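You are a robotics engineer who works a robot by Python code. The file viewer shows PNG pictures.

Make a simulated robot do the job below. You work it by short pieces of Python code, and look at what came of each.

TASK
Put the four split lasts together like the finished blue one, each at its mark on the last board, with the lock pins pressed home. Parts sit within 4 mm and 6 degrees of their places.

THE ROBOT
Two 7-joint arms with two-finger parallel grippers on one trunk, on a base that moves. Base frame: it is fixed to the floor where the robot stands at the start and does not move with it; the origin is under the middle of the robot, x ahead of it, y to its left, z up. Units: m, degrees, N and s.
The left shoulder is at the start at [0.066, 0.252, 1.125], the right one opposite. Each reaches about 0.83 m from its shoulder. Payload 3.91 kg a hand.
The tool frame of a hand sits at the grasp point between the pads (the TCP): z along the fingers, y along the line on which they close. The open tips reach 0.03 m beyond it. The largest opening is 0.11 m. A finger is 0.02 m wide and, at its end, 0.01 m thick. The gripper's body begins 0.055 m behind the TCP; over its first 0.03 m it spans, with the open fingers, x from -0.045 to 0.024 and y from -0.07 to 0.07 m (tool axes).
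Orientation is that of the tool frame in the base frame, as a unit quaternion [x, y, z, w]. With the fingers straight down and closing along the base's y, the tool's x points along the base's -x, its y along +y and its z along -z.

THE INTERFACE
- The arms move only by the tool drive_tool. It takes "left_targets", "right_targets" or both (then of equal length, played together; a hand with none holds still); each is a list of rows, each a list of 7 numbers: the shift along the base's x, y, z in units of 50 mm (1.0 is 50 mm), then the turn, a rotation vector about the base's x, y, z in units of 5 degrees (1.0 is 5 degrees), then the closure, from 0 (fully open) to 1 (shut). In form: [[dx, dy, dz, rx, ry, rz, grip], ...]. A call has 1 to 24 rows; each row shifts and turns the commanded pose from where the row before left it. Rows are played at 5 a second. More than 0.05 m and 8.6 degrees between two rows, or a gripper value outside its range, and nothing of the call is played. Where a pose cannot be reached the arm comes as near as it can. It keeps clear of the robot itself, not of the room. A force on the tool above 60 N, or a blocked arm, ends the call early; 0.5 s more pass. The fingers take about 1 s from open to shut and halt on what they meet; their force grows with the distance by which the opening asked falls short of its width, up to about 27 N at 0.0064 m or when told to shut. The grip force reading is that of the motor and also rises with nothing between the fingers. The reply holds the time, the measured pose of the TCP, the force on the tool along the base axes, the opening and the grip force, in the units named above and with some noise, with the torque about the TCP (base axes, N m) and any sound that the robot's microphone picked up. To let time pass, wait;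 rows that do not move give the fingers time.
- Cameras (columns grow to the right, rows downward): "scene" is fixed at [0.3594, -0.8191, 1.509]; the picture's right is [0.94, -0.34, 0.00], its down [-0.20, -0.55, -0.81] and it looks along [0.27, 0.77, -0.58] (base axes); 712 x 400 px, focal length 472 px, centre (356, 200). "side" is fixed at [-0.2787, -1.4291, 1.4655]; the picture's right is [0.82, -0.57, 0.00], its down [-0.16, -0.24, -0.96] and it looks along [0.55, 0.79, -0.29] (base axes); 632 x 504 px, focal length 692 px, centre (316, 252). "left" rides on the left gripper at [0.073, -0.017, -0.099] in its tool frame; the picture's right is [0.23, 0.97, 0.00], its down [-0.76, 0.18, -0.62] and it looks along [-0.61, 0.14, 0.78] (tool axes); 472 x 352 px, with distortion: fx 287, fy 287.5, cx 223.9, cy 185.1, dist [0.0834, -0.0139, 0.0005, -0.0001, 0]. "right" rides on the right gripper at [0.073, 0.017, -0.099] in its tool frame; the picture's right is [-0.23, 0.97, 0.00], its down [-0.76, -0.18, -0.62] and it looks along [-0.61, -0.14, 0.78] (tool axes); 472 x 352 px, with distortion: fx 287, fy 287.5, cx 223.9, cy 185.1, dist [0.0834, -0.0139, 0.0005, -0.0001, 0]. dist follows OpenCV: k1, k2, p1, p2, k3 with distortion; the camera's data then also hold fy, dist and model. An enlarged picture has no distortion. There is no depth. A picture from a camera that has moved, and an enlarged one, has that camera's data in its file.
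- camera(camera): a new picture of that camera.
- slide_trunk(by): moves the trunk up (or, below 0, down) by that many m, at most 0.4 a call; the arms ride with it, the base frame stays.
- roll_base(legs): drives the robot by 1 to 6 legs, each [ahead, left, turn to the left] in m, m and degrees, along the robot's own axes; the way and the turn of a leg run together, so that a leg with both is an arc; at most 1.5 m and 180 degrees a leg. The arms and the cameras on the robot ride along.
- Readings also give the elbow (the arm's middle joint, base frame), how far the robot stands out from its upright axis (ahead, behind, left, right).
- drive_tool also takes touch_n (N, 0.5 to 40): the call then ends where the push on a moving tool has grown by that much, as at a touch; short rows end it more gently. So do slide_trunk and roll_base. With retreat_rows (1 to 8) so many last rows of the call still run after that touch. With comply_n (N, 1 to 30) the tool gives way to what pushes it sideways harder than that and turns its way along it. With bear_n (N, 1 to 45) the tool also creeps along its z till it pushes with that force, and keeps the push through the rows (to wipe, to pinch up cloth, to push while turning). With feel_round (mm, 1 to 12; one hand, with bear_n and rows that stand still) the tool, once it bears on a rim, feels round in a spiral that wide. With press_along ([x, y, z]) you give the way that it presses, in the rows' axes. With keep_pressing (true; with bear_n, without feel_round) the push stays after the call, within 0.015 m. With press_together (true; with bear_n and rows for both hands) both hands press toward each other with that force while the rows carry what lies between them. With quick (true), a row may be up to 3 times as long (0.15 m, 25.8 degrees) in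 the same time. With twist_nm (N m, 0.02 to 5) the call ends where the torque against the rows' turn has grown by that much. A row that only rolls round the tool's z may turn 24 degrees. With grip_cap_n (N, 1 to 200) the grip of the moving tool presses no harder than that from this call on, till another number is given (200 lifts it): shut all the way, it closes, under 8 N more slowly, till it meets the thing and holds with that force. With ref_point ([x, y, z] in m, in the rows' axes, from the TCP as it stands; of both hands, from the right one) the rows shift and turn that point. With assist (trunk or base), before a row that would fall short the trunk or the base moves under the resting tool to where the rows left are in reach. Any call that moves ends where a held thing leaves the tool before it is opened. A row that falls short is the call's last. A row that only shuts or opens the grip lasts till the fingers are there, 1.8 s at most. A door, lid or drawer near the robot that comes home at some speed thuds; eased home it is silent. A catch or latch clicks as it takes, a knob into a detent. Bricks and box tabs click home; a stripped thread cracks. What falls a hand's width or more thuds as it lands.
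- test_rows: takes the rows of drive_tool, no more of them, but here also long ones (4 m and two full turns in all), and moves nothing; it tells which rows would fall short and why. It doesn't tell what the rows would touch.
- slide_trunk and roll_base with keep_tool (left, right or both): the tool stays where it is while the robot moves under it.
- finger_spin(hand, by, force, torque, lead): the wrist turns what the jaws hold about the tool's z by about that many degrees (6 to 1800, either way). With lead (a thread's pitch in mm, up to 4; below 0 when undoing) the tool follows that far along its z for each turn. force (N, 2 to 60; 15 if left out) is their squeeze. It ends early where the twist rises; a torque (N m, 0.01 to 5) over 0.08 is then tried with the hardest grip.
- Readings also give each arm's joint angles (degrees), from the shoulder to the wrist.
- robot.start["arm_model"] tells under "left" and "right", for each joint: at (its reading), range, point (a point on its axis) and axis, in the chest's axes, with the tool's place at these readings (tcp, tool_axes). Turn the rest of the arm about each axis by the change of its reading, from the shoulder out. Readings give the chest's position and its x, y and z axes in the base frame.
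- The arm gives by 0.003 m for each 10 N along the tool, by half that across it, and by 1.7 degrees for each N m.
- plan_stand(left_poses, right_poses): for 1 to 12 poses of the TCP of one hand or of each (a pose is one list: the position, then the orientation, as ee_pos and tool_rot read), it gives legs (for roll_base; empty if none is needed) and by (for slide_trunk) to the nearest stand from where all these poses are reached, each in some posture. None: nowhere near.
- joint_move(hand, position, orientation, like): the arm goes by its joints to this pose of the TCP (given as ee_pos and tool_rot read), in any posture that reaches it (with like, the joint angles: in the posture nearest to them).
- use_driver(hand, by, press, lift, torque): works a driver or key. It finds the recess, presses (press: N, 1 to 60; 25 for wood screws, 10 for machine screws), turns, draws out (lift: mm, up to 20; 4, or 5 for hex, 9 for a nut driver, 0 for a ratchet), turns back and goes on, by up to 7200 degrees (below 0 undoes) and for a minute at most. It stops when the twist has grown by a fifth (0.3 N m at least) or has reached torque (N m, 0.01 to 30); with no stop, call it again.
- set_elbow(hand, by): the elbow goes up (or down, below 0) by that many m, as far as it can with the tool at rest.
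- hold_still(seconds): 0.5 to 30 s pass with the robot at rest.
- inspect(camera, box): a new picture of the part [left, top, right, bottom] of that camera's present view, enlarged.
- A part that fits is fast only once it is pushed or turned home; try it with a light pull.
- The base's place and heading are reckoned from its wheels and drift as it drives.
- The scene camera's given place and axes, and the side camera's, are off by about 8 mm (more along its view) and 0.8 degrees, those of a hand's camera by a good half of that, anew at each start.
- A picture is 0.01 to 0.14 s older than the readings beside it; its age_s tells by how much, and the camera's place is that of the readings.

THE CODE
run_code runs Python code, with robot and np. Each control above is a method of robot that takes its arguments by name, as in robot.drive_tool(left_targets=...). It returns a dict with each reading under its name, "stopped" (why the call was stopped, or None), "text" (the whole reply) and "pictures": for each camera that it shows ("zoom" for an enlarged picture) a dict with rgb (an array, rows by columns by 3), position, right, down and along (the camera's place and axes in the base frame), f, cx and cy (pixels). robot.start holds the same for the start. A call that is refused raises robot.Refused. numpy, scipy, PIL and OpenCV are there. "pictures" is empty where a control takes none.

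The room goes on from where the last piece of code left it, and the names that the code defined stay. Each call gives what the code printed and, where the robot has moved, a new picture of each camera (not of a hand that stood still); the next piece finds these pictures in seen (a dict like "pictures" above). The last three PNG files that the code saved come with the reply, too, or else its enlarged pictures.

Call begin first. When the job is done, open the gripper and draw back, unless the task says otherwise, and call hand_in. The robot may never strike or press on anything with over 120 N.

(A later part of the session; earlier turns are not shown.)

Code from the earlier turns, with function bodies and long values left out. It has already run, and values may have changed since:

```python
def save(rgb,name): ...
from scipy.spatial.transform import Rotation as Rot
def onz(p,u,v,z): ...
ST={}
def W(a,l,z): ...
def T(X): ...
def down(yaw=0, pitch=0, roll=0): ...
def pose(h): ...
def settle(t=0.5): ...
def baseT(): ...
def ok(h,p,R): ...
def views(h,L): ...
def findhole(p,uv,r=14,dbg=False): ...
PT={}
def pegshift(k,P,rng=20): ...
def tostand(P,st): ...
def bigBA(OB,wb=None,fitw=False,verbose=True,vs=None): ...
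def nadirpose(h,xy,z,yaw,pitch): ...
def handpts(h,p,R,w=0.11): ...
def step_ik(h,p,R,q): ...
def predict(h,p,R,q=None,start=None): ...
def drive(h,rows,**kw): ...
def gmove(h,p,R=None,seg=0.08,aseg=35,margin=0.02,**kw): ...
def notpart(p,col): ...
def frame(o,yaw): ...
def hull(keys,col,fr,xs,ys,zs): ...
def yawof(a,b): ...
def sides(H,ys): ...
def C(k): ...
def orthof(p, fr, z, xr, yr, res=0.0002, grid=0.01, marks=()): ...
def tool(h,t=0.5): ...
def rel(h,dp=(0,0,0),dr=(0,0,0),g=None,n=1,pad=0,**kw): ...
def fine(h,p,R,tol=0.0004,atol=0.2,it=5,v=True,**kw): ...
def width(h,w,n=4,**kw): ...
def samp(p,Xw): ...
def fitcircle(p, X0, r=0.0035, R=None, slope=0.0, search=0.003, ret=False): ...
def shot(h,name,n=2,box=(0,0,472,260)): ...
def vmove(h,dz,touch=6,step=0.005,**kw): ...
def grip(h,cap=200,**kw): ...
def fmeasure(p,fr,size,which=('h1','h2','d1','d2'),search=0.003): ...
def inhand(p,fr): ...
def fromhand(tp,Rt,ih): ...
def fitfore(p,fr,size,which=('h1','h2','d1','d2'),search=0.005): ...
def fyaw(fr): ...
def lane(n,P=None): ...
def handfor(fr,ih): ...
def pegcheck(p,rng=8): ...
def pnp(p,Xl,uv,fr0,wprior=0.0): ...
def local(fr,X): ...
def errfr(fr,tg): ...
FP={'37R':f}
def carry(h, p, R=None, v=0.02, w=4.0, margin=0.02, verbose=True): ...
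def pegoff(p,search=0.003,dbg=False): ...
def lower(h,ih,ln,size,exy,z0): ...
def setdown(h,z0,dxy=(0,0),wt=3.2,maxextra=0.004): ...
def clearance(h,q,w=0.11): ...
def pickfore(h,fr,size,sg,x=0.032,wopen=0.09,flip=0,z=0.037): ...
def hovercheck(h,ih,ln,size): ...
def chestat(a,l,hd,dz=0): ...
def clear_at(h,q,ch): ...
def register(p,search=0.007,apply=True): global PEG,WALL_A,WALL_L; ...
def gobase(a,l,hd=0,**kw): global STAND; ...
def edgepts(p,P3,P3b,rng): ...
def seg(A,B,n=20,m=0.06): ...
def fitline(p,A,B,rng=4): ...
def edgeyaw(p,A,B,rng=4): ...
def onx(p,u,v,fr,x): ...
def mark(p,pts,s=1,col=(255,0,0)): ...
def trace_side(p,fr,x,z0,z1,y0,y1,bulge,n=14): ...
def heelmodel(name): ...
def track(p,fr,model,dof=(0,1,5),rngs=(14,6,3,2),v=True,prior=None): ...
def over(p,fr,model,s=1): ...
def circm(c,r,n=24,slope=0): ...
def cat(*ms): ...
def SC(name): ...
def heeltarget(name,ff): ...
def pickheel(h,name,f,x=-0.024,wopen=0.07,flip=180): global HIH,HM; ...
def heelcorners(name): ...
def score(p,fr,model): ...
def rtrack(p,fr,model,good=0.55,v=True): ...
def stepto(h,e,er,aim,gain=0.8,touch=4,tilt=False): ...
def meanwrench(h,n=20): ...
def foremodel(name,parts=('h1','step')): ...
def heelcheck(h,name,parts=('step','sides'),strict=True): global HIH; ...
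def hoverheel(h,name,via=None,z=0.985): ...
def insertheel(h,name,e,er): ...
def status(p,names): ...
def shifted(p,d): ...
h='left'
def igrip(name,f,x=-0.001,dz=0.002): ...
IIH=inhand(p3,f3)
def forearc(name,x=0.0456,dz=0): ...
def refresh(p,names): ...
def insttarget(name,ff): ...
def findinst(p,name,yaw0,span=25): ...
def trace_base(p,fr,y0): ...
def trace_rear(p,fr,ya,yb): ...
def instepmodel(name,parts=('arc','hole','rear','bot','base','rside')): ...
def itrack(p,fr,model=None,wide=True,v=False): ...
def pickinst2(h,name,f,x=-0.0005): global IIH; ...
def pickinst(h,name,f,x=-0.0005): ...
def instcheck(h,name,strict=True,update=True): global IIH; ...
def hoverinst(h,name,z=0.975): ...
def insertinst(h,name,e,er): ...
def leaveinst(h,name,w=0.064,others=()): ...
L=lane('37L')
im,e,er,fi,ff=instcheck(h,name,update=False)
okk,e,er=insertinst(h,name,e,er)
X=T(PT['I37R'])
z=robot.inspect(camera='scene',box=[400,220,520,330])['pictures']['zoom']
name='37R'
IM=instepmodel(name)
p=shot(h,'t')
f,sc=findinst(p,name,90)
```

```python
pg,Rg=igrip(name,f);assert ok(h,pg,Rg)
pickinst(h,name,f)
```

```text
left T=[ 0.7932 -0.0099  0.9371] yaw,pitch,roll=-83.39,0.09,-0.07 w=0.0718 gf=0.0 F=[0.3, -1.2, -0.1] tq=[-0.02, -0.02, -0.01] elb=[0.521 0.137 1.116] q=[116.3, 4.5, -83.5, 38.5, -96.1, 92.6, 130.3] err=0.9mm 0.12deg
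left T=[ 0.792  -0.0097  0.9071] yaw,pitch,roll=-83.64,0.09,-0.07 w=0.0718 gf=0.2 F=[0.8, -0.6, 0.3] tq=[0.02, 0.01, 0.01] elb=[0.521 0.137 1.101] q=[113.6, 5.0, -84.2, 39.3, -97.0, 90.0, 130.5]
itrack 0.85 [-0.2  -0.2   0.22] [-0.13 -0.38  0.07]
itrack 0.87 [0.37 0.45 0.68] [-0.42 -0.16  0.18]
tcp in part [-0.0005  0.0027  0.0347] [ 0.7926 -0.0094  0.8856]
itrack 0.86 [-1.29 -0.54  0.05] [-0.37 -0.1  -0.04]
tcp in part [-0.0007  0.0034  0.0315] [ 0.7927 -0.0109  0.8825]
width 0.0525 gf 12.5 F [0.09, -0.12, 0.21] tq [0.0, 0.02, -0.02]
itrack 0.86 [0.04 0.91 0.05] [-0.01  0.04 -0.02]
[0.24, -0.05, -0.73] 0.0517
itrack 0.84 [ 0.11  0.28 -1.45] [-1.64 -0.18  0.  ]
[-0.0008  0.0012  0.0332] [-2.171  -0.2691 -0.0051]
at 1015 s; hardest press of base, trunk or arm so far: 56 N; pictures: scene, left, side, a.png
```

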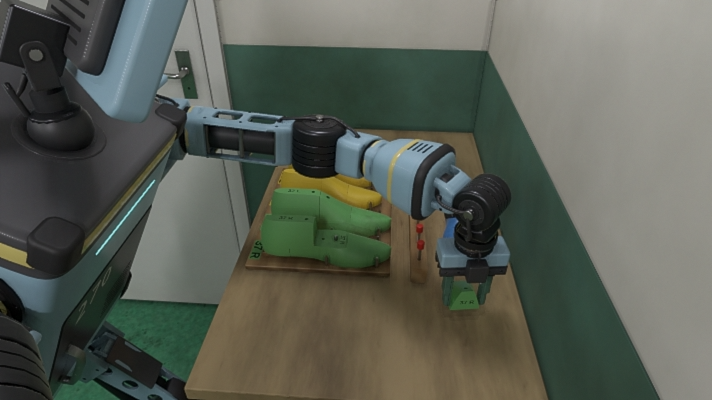

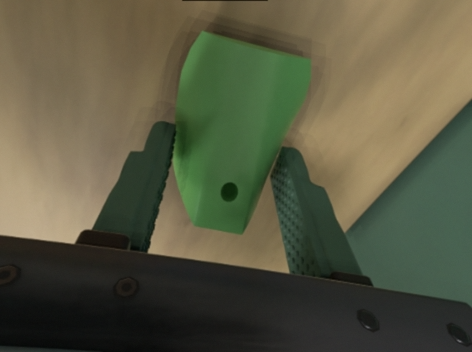

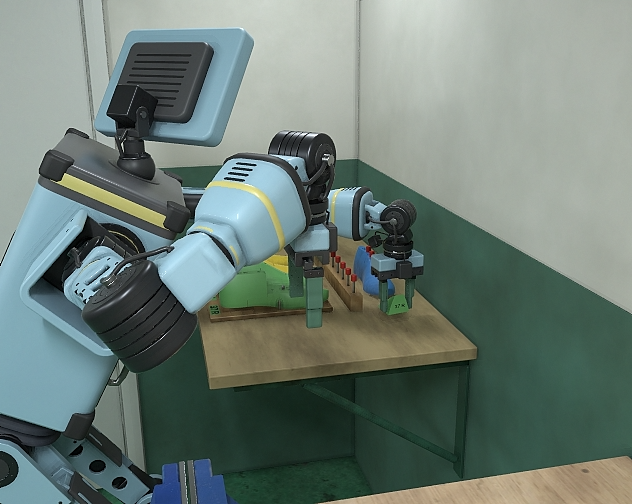

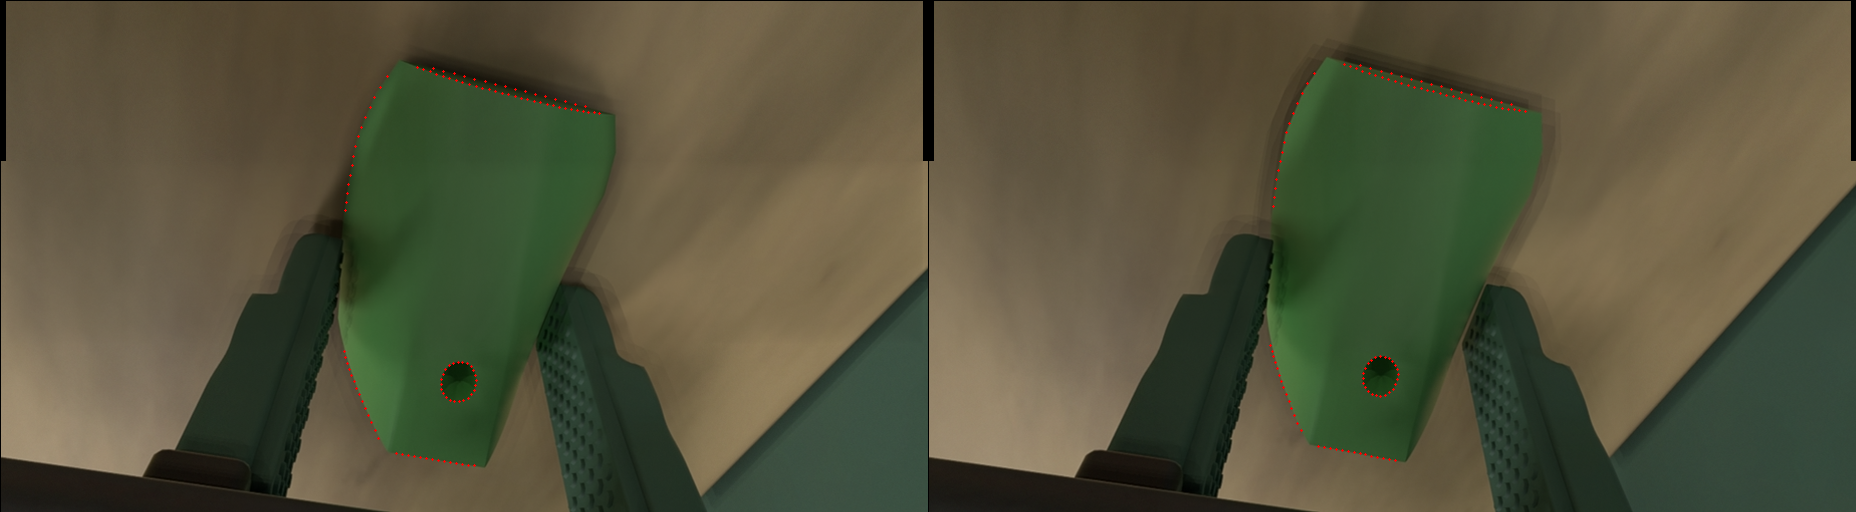

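```python
for i in range(2):
    settle(3);p=shot(h,'t');g,sc=itrack(p,fromhand(p['tp'],p['Rt'],IIH),v=True);print(local(g,p['tp']),ST[h+'_gripper_width'],ST[h+'_gripper_force'])
```

```text
itrack 0.86 [-0.02  0.   -0.  ] [-0.09  0.09  0.02]
[-0.0009  0.0012  0.0332] 0.0517 12.5
itrack 0.85 [-0.02  0.   -0.03] [-0.08  0.09  0.03]
[-0.0009  0.0012  0.0332] 0.0517 12.9
at 1022 s; hardest press of base, trunk or arm so far: 56 N; pictures: scene, side, 2583_zoom.png, 2584_zoom.png, 2585_zoom.png
```

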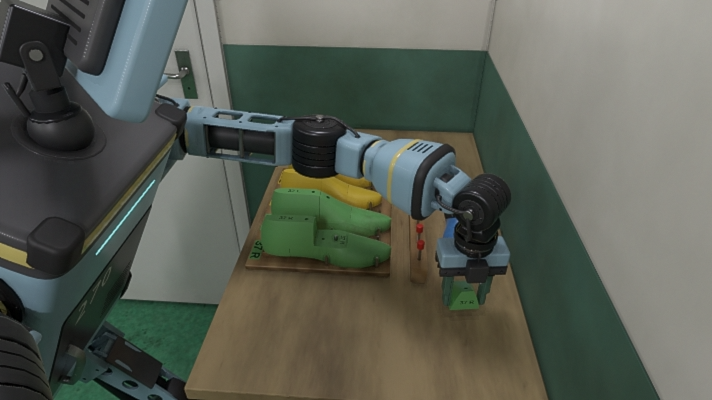

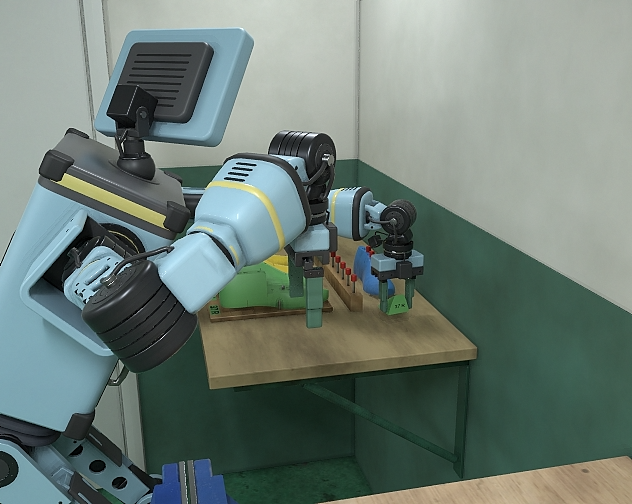

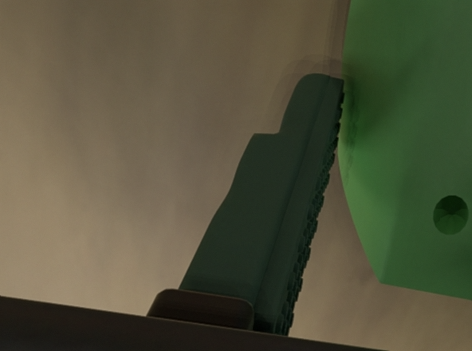

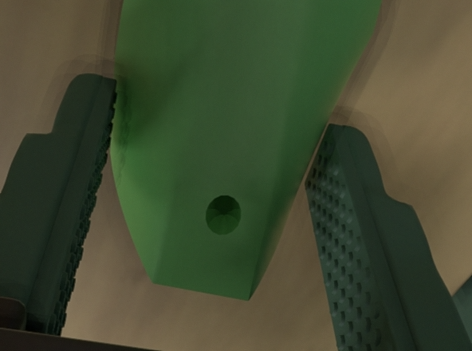

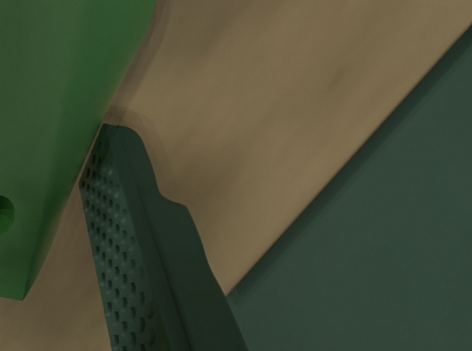

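```python
carry(h,W(0.76,-0.06,0.903),v=0.01)
carry(h,W(0.62,-0.06,0.903),v=0.01)
carry(h,W(0.57,-0.06,0.903),down(180),v=0.01,w=3)
p=shot(h,'t');g,sc=itrack(p,fromhand(p['tp'],p['Rt'],IIH),v=True);print(local(g,p['tp']),ST[h+'_gripper_width'],(frame(g[0],fyaw(g))[1].inv()*g[1]).as_rotvec(degrees=True));save(over(p,g,IM),'a.png')
```

```text
left T=[ 0.7607 -0.0605  0.9036] yaw,pitch,roll=-83.23,-0.34,0.12 w=0.0517 gf=12.8 F=[0.0, -0.6, -0.2] tq=[-0.03, 0.01, 0.01] elb=[0.52  0.132 1.093] q=[112.9, 3.9, -84.6, 48.5, -97.4, 90.6, 141.1] err=1.1
left T=[ 0.6199 -0.0604  0.9049] yaw,pitch,roll=-83.23,-0.34,0.12 w=0.0517 gf=12.6 F=[-0.1, 0.5, -0.1] tq=[-0.01, -0.01, 0.0] elb=[0.506 0.226 1.084] q=[110.2, 20.2, -85.4, 94.6, -97.0, 92.8, 170.8] err=1.9
left T=[ 0.5695 -0.0587  0.9032] yaw,pitch,roll=-179.96,0.16,-0.20 w=0.0517 gf=12.9 F=[0.7, 0.6, -0.7] tq=[0.04, 0.0, 0.01] elb=[0.504 0.244 1.094] q=[111.4, 23.1, -88.5, 106.1, -95.7, 90.9, 82.9] err=1.4
itrack 0.88 [-0.02  0.01 -0.05] [-0.01  0.23  0.02]
[-0.0009  0.0012  0.0332] 0.0517 [-1.9051  0.465   0.0077]
at 1040 s; hardest press of base, trunk or arm so far: 56 N; pictures: scene, left, side, a.png
```

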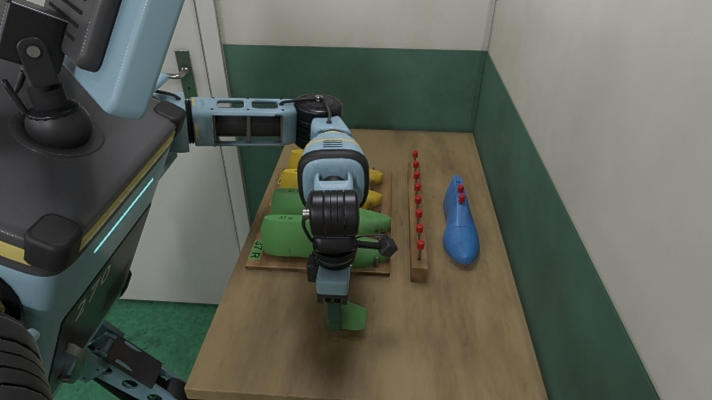

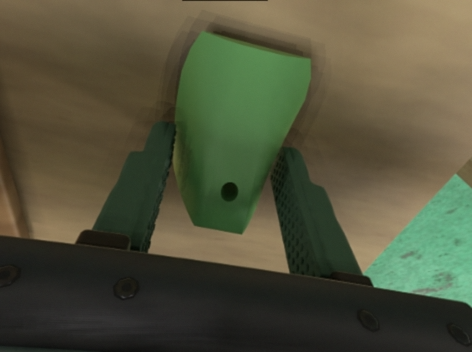

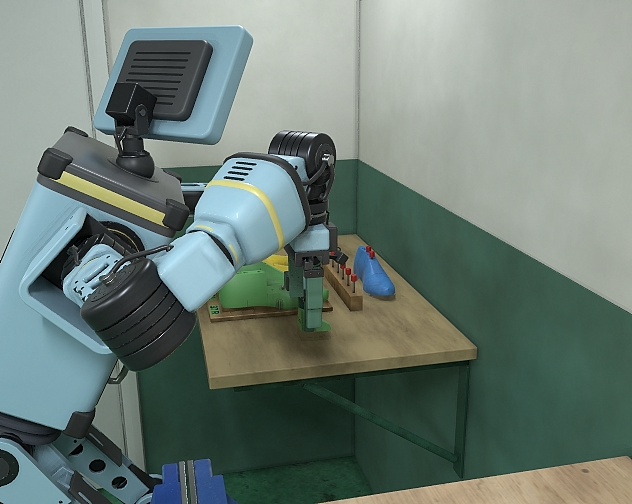

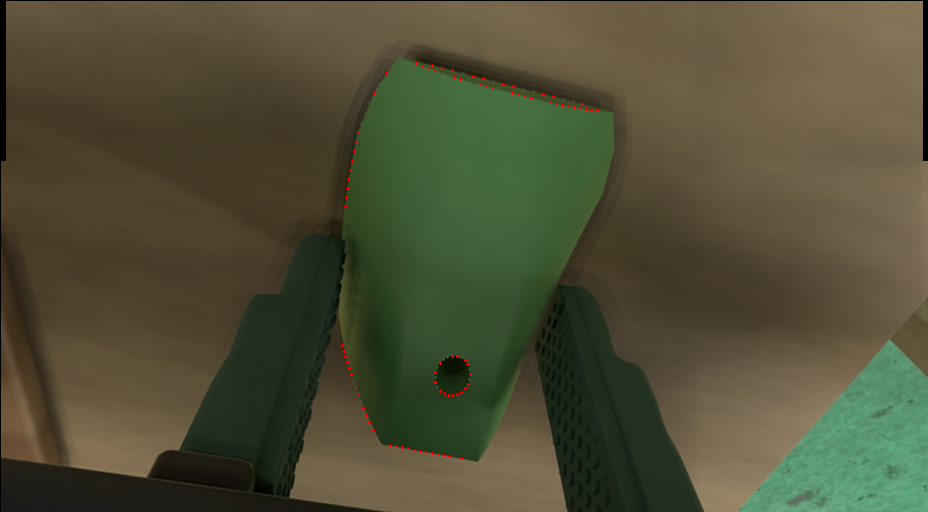

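```python
def refresh(p,names):
    D=pegoff(p)
    if len(D)<2: print('too few pegs',D);return
    o=W(*np.median(list(D.values()),0)/1000,0);print('off',T(o)*1000,list(D))
    for n in names:
        m=foremodel(n,('h1','d1'));g=track(p,(FP[n][0]+o,FP[n][1]),m,rngs=(6,4,2),v=False);s=score(p,g,m)
        if s>0.8: g=(g[0]-o,g[1]);print(n,'moved',errfr(g,FP[n])[0][:2],errfr(g,FP[n])[1][2],'vs lane',errfr(g,lane(n)),round(s,2));FP[n]=g
        else: print(n,'poor',s)
g=(g[0],g[1]*Rot.from_rotvec([0.4,-0.2,0],degrees=True));g,sc=itrack(p,g,instepmodel(name,('arc','hole','rear')),v=True);IIH=inhand(p,g)
carry(h,W(0.565,-0.04,0.98),v=0.01)
im,e,er,fi,ff=hoverinst(h,name,z=0.98);save(im,'a.png')
```

```text
itrack 0.97 [-0.06  0.1   0.13] [-0.32  0.5  -0.07]
  >> stopped in row 5 (left hand): the held thing left the tool; the commanded pose is now the measured one ['stopped in row 5 (left hand): the held thing left the tool; the commanded pose is now the measured one']
left T=[ 0.5677 -0.0539  0.9169] yaw,pitch,roll=-179.85,-0.00,0.00 w=0.0326 gf=0.1 F=[0.2, -0.4, -0.1] tq=[-0.04, -0.02, 0.03] elb=[0.503 0.248 1.101] q=[112.5, 23.9, -87.3, 107.3, -94.4, 91.9, 83.2] err=64.7
Traceback (most recent call last):
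  File "code123", line 11, in <module>
    carry(h,W(0.565,-0.04,0.98),v=0.01)
    ~~~~~^^^^^^^^^^^^^^^^^^^^^^^^^^^^^^
  File "code49", line 18, in carry
    if r['stopped'] or e>0.012: raise RuntimeError('stopped/short')
                                ^^^^^^^^^^^^^^^^^^^^^^^^^^^^^^^^^^^
RuntimeError: stopped/short
at 1041 s; hardest press of base, trunk or arm so far: 56 N; pictures: scene, left, side
```

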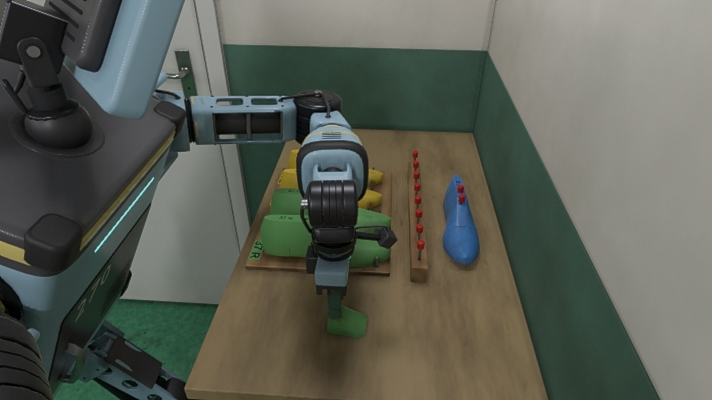

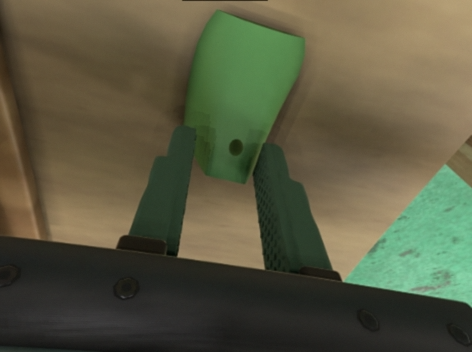

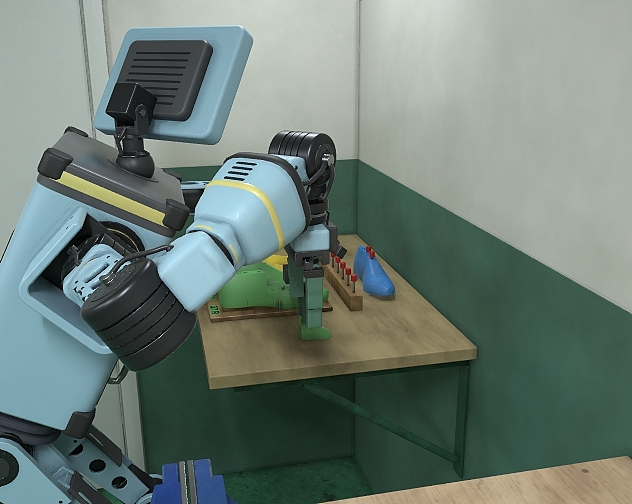

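```python
width(h,0.072,n=5,grip_cap_n=200)
p=shot(h,'t');X=onz(p,*(np.array([236,147])*2-[8,8]),0.8863);print(T(X),p['cx'],p['f'])
PT['I37R']=X
f,sc=findinst(p,name,-5);save(over(p,f,IM),'a.png')
```

```text
width 0.0722 gf 0.1 F [0.4, 0.5, 0.5]
[ 0.5715 -0.0582  0.8863] 440.96100917431187 579.75
track (array([0.12, 0.  , 0.1 ]), array([ 0.02, -0.48, -0.01])) n 113 / 113 med 0.13 90% 0.49
hole 3.72 0.016 score 0.6957377782795848 0.8413271548190342 [ 0.572  -0.0566  0.8501] -4.30998202118012
at 1044 s; hardest press of base, trunk or arm so far: 56 N; pictures: scene, left, side, a.png
```

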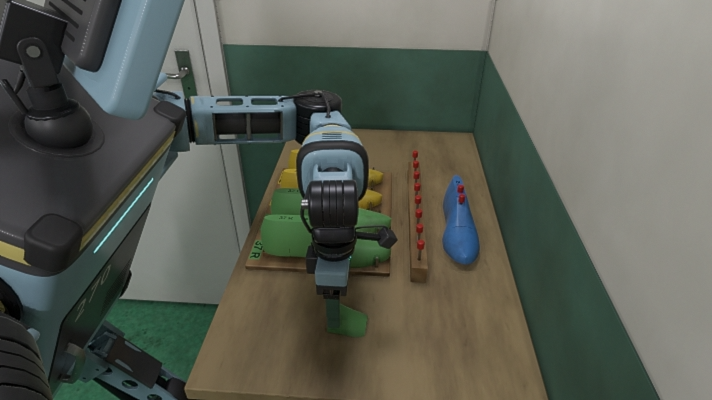

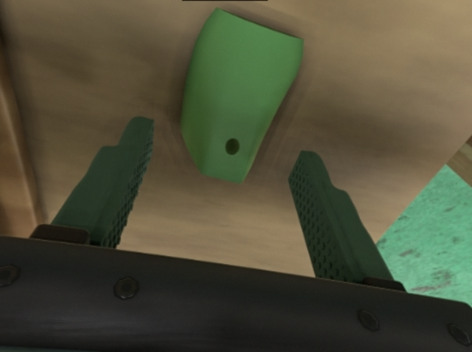

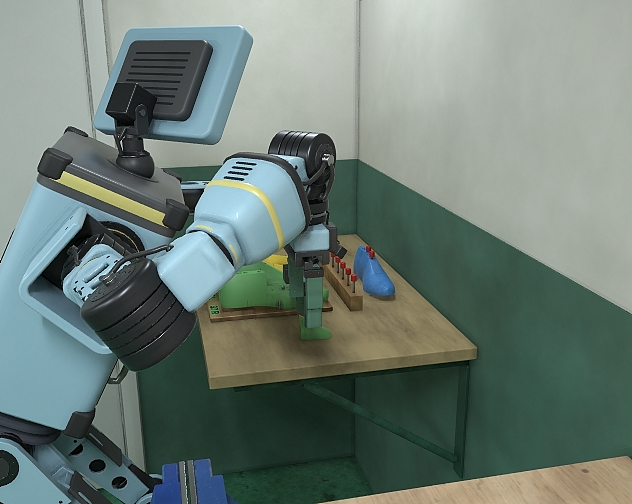

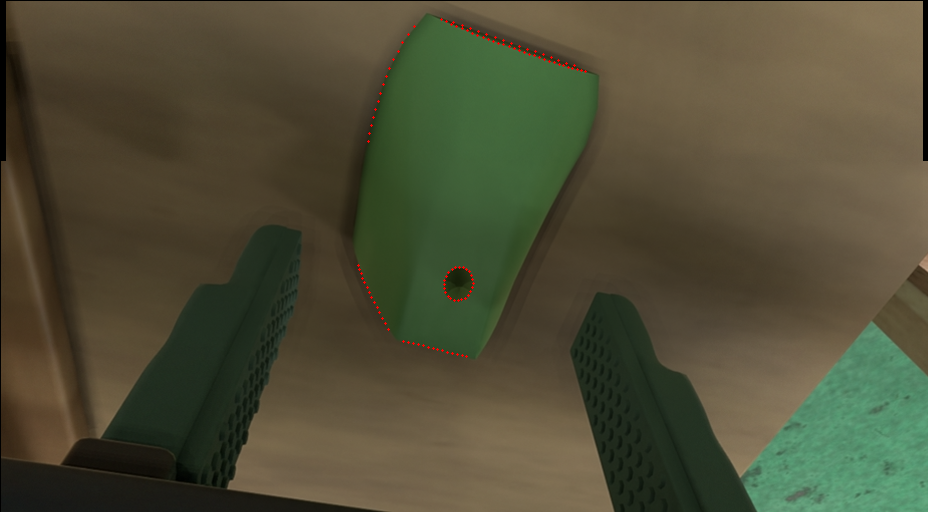

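```python
pg,Rg=igrip(name,f,-0.003,0.003)
r=rel(h,pg+[0,0,0.012]-p['tp'],np.degrees((Rg*p['Rt'].inv()).as_rotvec()),n=8,touch_n=4)
for i in range(2):
    p0=shot(h,'g0');f,sc=itrack(p0,f,v=True);f=frame(f[0],fyaw(f));pg,Rg=igrip(name,f,-0.003,0.002)
    r=rel(h,pg-p0['tp'],np.degrees((Rg*p0['Rt'].inv()).as_rotvec()),n=5,touch_n=3)
r=rel(h,(0,0,-0.005),n=10,touch_n=1.5)
p0=shot(h,'g0');f0,sc=itrack(p0,f,v=True);print('tcp in part',local(f0,p0['tp']),ST[h+'_mean force'])
grip(h,cap=20)
p1=shot(h,'g1');f1,sc=itrack(p1,f0,v=True);print(local(f1,p1['tp']))
rel(h,(0,0,0.005),n=4);p2=shot(h,'g2');print(ST[h+'_mean force'],ST[h+'_gripper_width'])
f2,sc=itrack(p2,fromhand(p2['tp'],p2['Rt'],inhand(p1,f1)),v=True);print(local(f2,p2['tp']))
save(over(p2,f2,IM),'a.png');IIH=inhand(p2,f2)
if np.abs(inhand(p2,f2)[0]-inhand(p1,f1)[0]).max()<0.0006:
    drive(h,[[0,0,s*0.008/0.05,0,0,0,1.0] for s in(1,0,-1,0,1,0,-1,0,1,0,-1,0)])
    p3=shot(h,'g3');f3,sc=itrack(p3,fromhand(p3['tp'],p3['Rt'],IIH),v=True);print(local(f3,p3['tp']),ST[h+'_gripper_width'],T(p3['tp']))
```

```text
itrack 0.91 [0.52 0.83 0.02] [-0.12 -0.36 -0.13]
itrack 0.85 [ 0.16 -0.65  0.27] [-0.27 -0.29  0.06]
  >> stopped in row 7 (left hand): the force on the tool changed by as much as was asked; the commanded pose now lies on the row's line, as far along as the tool got ["stopped in row 7 (left hand): the force on the tool changed by as much as was asked; the commanded pose now lies on the row's line, as far along as the tool got"]
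itrack 0.85 [-0.03  0.43  0.3 ] [-0.29 -0.18 -0.06]
tcp in part [-0.0023  0.002   0.0292] [-0.01, -0.03, 0.08]
width 0.054 gf 17.4 F [0.04, -0.13, 0.14] tq [-0.04, 0.04, -0.01]
itrack 0.85 [-0.06 -0.18  0.12] [ 0.   -0.05  0.03]
[-0.0022  0.0029  0.0295]
[0.14, 0.11, -0.76] 0.054
itrack 0.85 [-0.04  0.11 -0.02] [ 0.16  0.09 -0.09]
[-0.0022  0.0028  0.0295]
itrack 0.84 [-0.    0.    0.02] [ 0.01  0.06 -0.  ]
[-0.0022  0.0028  0.0295] 0.054 [ 0.5689 -0.0529  0.8846]
at 1059 s; hardest press of base, trunk or arm so far: 56 N; pictures: scene, left, side, a.png
```

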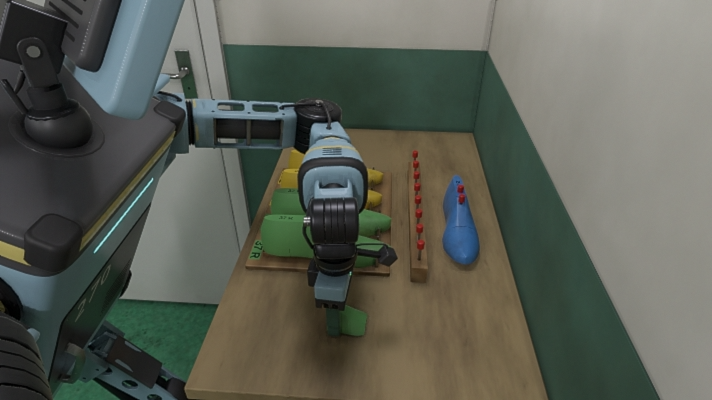

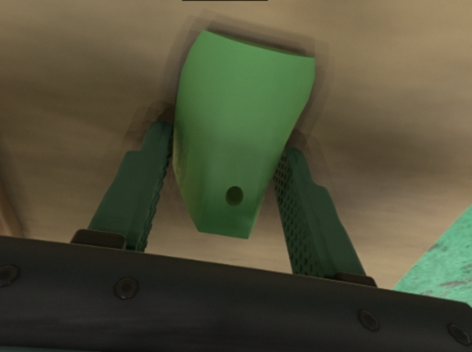

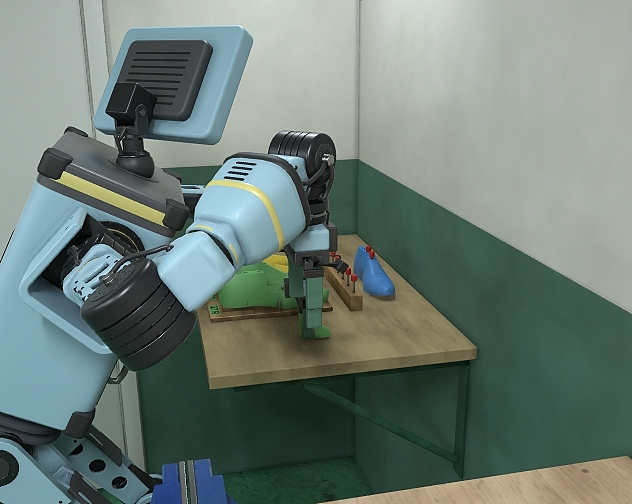

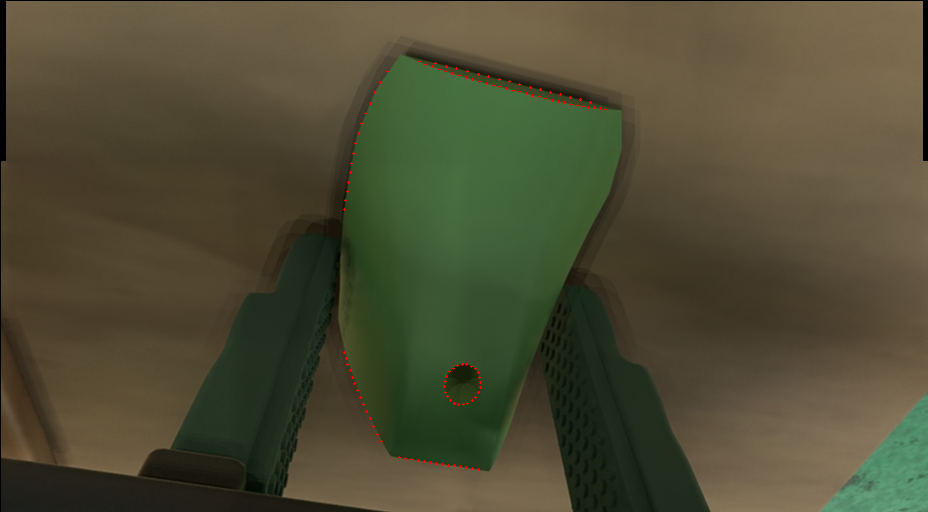

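```python
g,sc=itrack(p3,f3,instepmodel(name,('arc','hole','rear')),v=True);IIH=inhand(p3,g)
carry(h,W(0.545,-0.015,0.89),down(180),v=0.006)
carry(h,W(0.545,-0.005,0.957),down(180),v=0.005)
pt,Rt=handfor(insttarget(name,FP[name]),IIH);print(T(pt))
carry(h,W(T(pt)[0]+0.014,T(pt)[1],0.957),Rt,v=0.008,w=3)
carry(h,pt+W(0.004,0,0.025),Rt,v=0.005)
im,e,er,fi,ff=instcheck(h,name);save(im,'a.png')
```

```text
itrack 0.93 [-0.04  0.14  0.1 ] [ 0.14  0.21 -0.09]
left T=[ 0.5459 -0.0164  0.8898] yaw,pitch,roll=179.70,-0.11,-0.02 w=0.054 gf=17.7 F=[0.1, 0.1, -0.1] tq=[-0.01, 0.03, -0.01] elb=[0.481 0.284 1.081] q=[108.9, 31.3, -88.5, 115.1, -98.2, 90.4, 83.5] err=1.7
left T=[ 0.5451 -0.0051  0.9575] yaw,pitch,roll=-179.85,-0.11,-0.02 w=0.054 gf=17.9 F=[-0.7, 0.2, -0.6] tq=[0.01, 0.04, 0.02] elb=[0.482 0.297 1.118] q=[115.5, 33.1, -83.7, 116.9, -89.5, 95.4, 83.9] err=0.5
[0.5227 0.1148 0.9293]
left T=[0.5359 0.1129 0.9572] yaw,pitch,roll=179.57,-0.02,0.11 w=0.054 gf=17.9 F=[0.4, -0.4, -0.6] tq=[-0.04, 0.01, -0.02] elb=[0.405 0.393 1.118] q=[113.3, 54.3, -82.0, 124.4, -89.4, 95.1, 69.8] err=2.1
left T=[0.5269 0.1168 0.9544] yaw,pitch,roll=179.82,-0.11,0.56 w=0.054 gf=17.7 F=[-0.4, 0.9, -0.2] tq=[0.0, -0.03, 0.01] elb=[0.4   0.396 1.116] q=[112.7, 55.7, -81.8, 126.4, -89.5, 94.4, 70.4] err=1.9
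  ERR at dowel [ 5.61  2.43 24.65] rot [-0.16  0.32  0.18] sc 0.92 slip [-0.01  0.09  0.05] [ 0.11  0.26 -0.03] 
   pegs {1: [-0.43, -0.22], 2: [-0.65, -0.0]} arc [-0.25 -0.96] 0.82 F [0.04, 0.15, -0.79] w 0.054
at 1073 s; hardest press of base, trunk or arm so far: 56 N; pictures: scene, left, side, a.png
```

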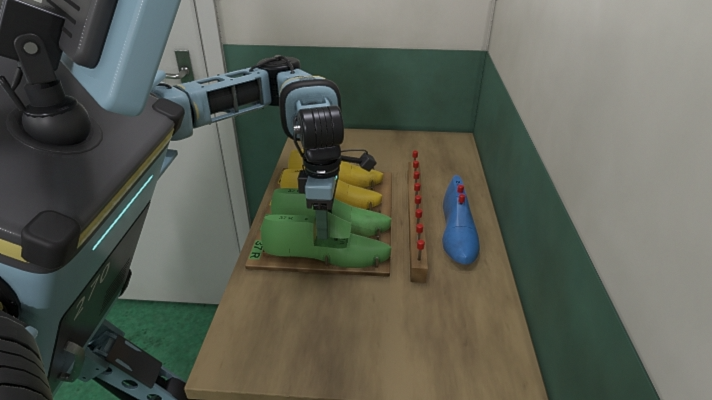

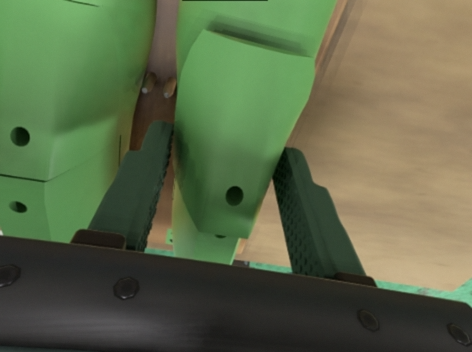

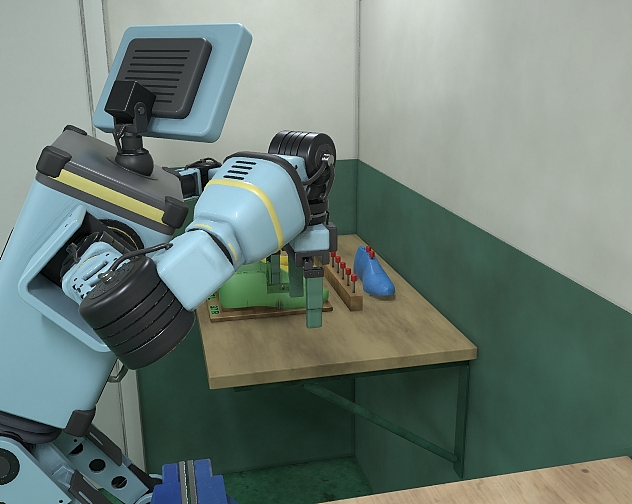

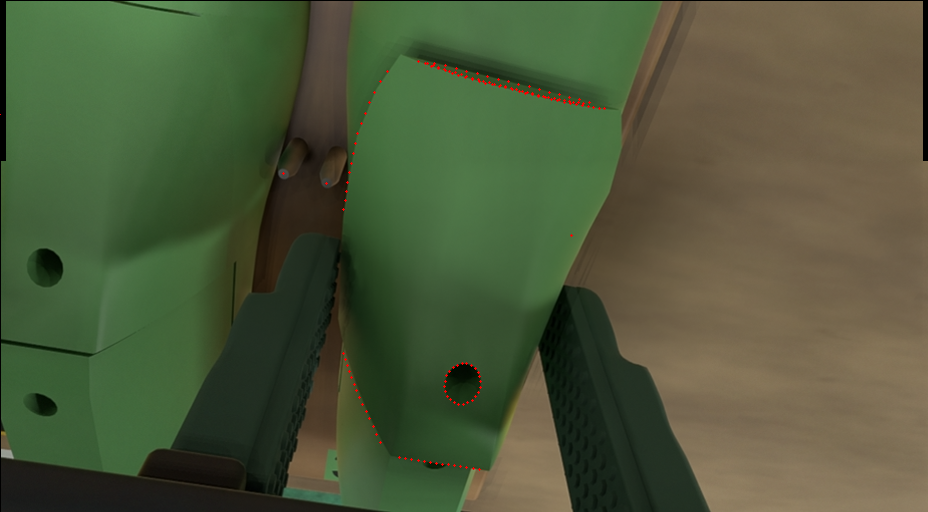

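```python
r=stepto(h,e,er,[2.2,0,23],touch=3);im,e,er,fi,ff=instcheck(h,name,update=False)
okk,e,er=insertinst(h,name,e,er);print(okk)
z=robot.inspect(camera='scene',box=[255,180,405,270])['pictures']['zoom'];save(z['rgb'],'b.png')
```

```text
ERR at dowel [ 2.88  0.08 23.7 ] rot [-0.15  0.28  0.17] sc 0.91 slip [ 0.01  0.06 -0.02] [ 0.1  -0.02 -0.03] 
   pegs {1: [0.13, 0.35], 2: [-0.08, 0.62]} arc [-0.17  0.94] 0.99 F [0.01, 0.26, -0.74] w 0.054
  ERR at dowel [ 1.45  0.29 18.11] rot [0.02 0.36 0.18] sc 0.92 slip [-0.    0.09  0.01] [ 0.14  0.06 -0.03] 
   pegs {1: [0.01, 0.35], 2: [-0.22, 0.51]} arc [-0.4   1.58] 0.99 F [0.04, -0.07, -0.69] w 0.054
  ERR at dowel [ 1.37 -0.05 14.79] rot [-0.02  0.36  0.26] sc 0.87 slip [ 0.03 -0.34 -0.09] [-0.5  -0.14  0.15] 
   pegs {1: [-1.54, -0.56], 2: [-1.79, -0.34]} arc [-0.12  1.5 ] 0.98 F [0.39, 0.19, -0.63] w 0.054
  ERR at dowel [ 0.24 -0.17 12.52] rot [0.   0.41 0.13] sc 0.93 slip [ 0.02 -0.08 -0.03] [-0.12 -0.03  0.03] 
   pegs {1: [0.48, 0.56], 2: [0.25, 0.77]} arc [-0.26  1.1 ] 0.97 F [0.1, -0.32, -0.76] w 0.054
  ERR at dowel [0.36 0.52 5.6 ] rot [0.05 0.35 0.23] sc 0.94 slip [ 0.04 -0.18 -0.03] [-0.27 -0.03  0.08] 
   pegs {1: [0.54, 0.9], 2: [0.28, 1.08]} arc [-0.22  1.75] 0.96 F [-0.42, 0.3, -0.31] w 0.054
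  ERR at dowel [0.43 0.46 3.62] rot [-0.    0.3   0.19] sc 0.9 slip [ 0.05 -0.07 -0.01] [-0.12 -0.    0.03] 
   pegs {1: [0.41, 0.81], 2: [0.15, 1.02]} arc [-0.22  1.21] 0.98 F [-0.18, 0.09, -0.27] w 0.054
  >> stopped in row 6 (left hand): the force on the tool changed by as much as was asked; the commanded pose now lies on the row's line, as far along as the tool got ["stopped in row 6 (left hand): the force on the tool changed by as much as was asked; the commanded pose now lies on the row's line, as far along as the tool got"]
  ERR at dowel [ 0.2  -0.15  0.38] rot [-0.02  0.35  0.19] sc 0.87 slip [0.04 0.37 0.05] [ 0.54 -0.05 -0.64] 
   pegs {0: [0.57, -0.2], 1: [0.21, -0.68], 2: [-0.04, -0.5]} arc [-0.36  1.12] 0.99 F [0.2, -0.38, 0.48] w 0.0539
True
at 1085 s; hardest press of base, trunk or arm so far: 56 N; pictures: scene, left, side, a.png, b.png
```

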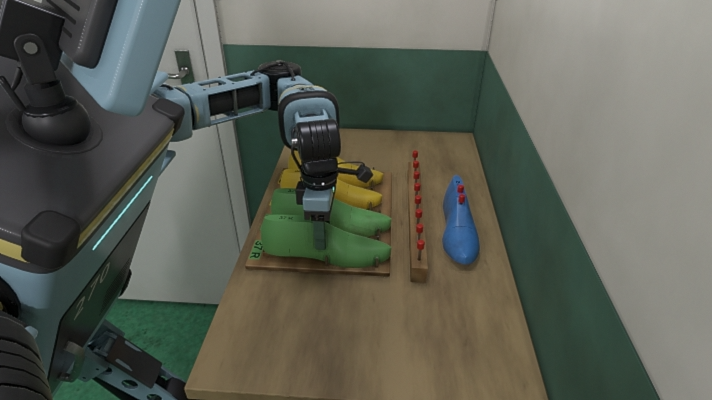

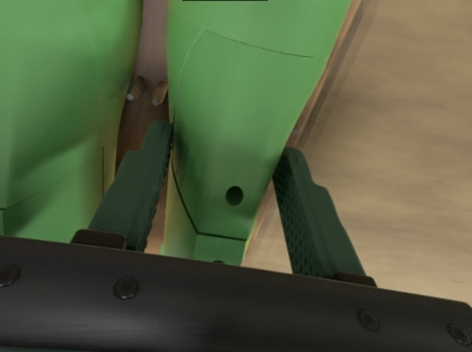

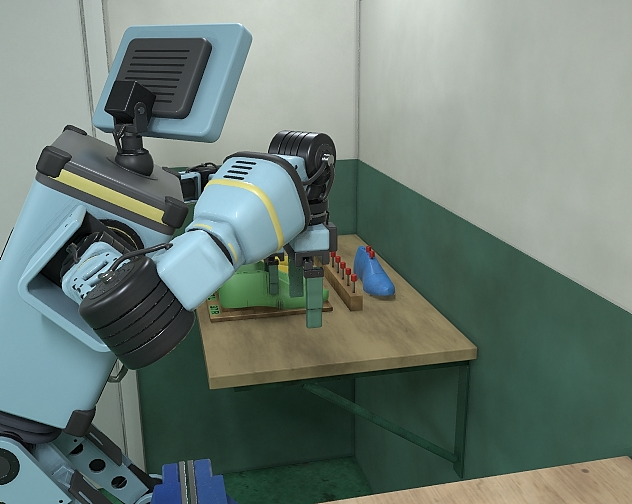

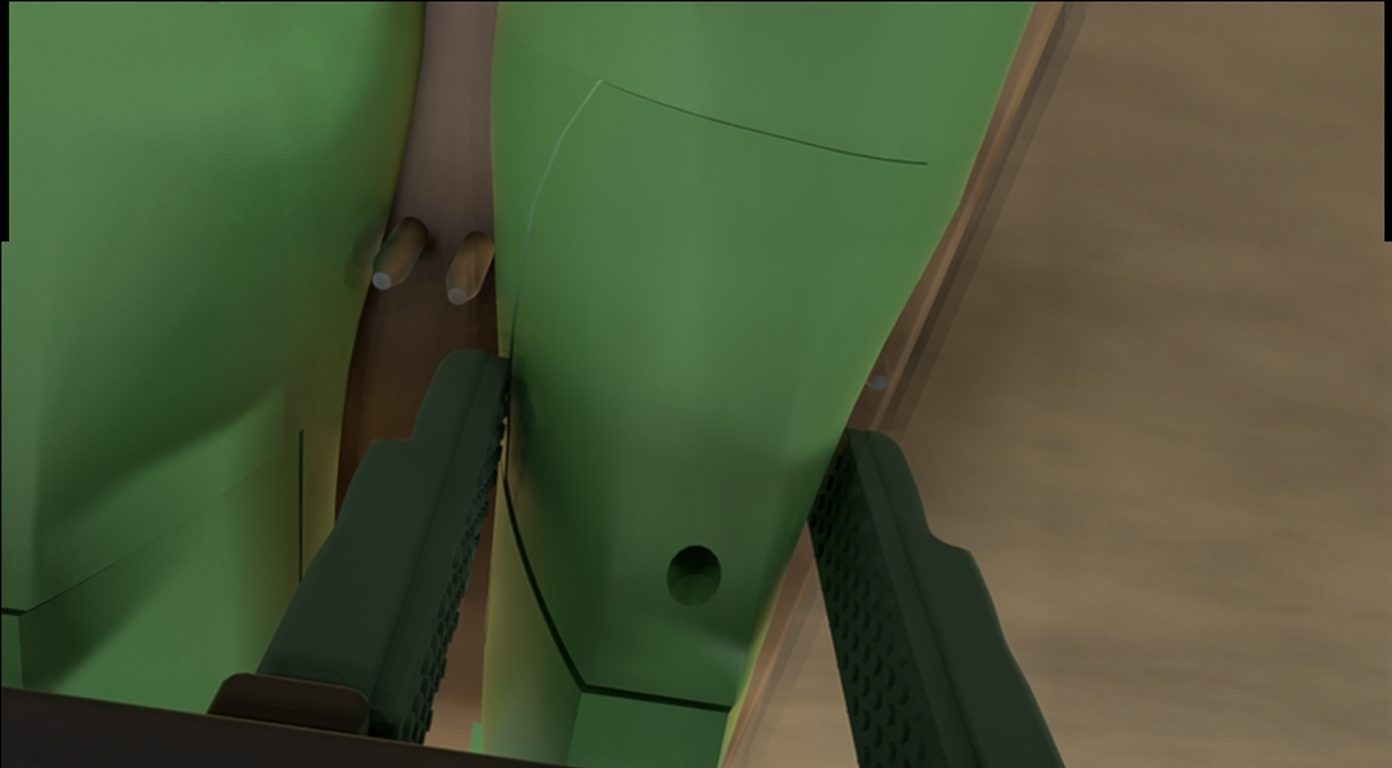

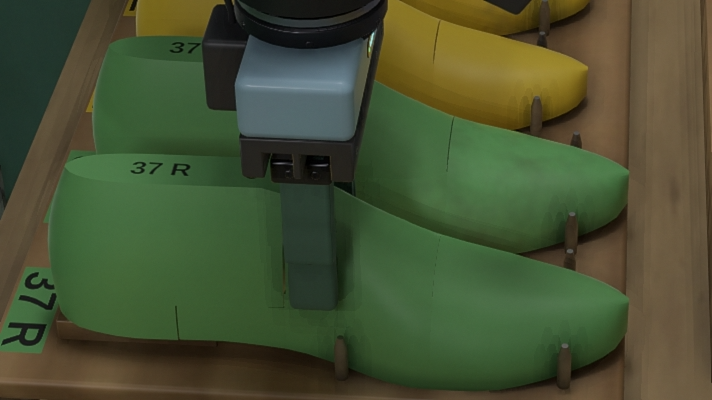

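```python
leaveinst(h,name,w=0.068)
p,R=pose(h);gmove(h,W(*T(p)[:2],1.01),down(180))
gmove(h,W(0.70,0.16,1.02),down(180,25))
k1=shot(h,'k1')
gmove(h,W(0.70,0.33,1.02),down(180,25))
k2=shot(h,'k2')
save(k1['rgb'],'a.png');save(k2['rgb'],'b.png')
```

```text
width 0.0678 gf 0.1 F [0.4, 0.3, -0.8]
left T=[0.523  0.1137 0.9808] yaw,pitch,roll=179.82,-0.22,0.54 w=0.0678 gf=0.0 F=[-0.1, -0.2, -0.6] tq=[0.01, -0.05, 0.02] elb=[0.398 0.396 1.125] q=[114.5, 55.3, -78.8, 127.2, -86.0, 97.4, 71.8]
track (array([ 0.32, -0.52,  0.  ]), array([ 0.  ,  0.  , -0.44])) n 68 / 68 med 0.72 90% 1.42
{0: array([ 0.83, -0.01]), 1: array([ 0.54, -0.08]), 2: array([0.33, 0.16])} 0.5091811285390544
left T=[0.5236 0.1162 1.0107] yaw,pitch,roll=179.57,-0.11,-0.02 w=0.0678 gf=0.0 F=[-1.1, 0.4, 0.8] tq=[0.0, 0.0, 0.0] elb=[0.4   0.394 1.137] q=[117.5, 54.4, -76.5, 126.0, -81.9, 100.9, 72.2] err=2.5mm 0.45deg
left T=[0.7    0.1585 1.022 ] yaw,pitch,roll=-179.63,25.11,-0.20 w=0.0678 gf=0.2 F=[1.0, -0.1, 0.1] tq=[0.01, 0.02, -0.01] elb=[0.489 0.258 1.192] q=[130.8, 26.6, -106.3, 53.4, -63.4, 111.6, 27.3] err=2.5mm 0.35deg
left T=[0.6981 0.331  1.0185] yaw,pitch,roll=179.86,25.06,0.03 w=0.0678 gf=0.1 F=[-0.5, 0.3, 0.2] tq=[-0.01, 0.0, 0.0] elb=[0.472 0.307 1.182] q=[131.4, 34.4, -113.2, 36.9, -70.9, 115.0, 0.1] err=2.6mm 0.15deg
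at 1098 s; hardest press of base, trunk or arm so far: 56 N; pictures: scene, left, side, c.png, a.png, b.png
```

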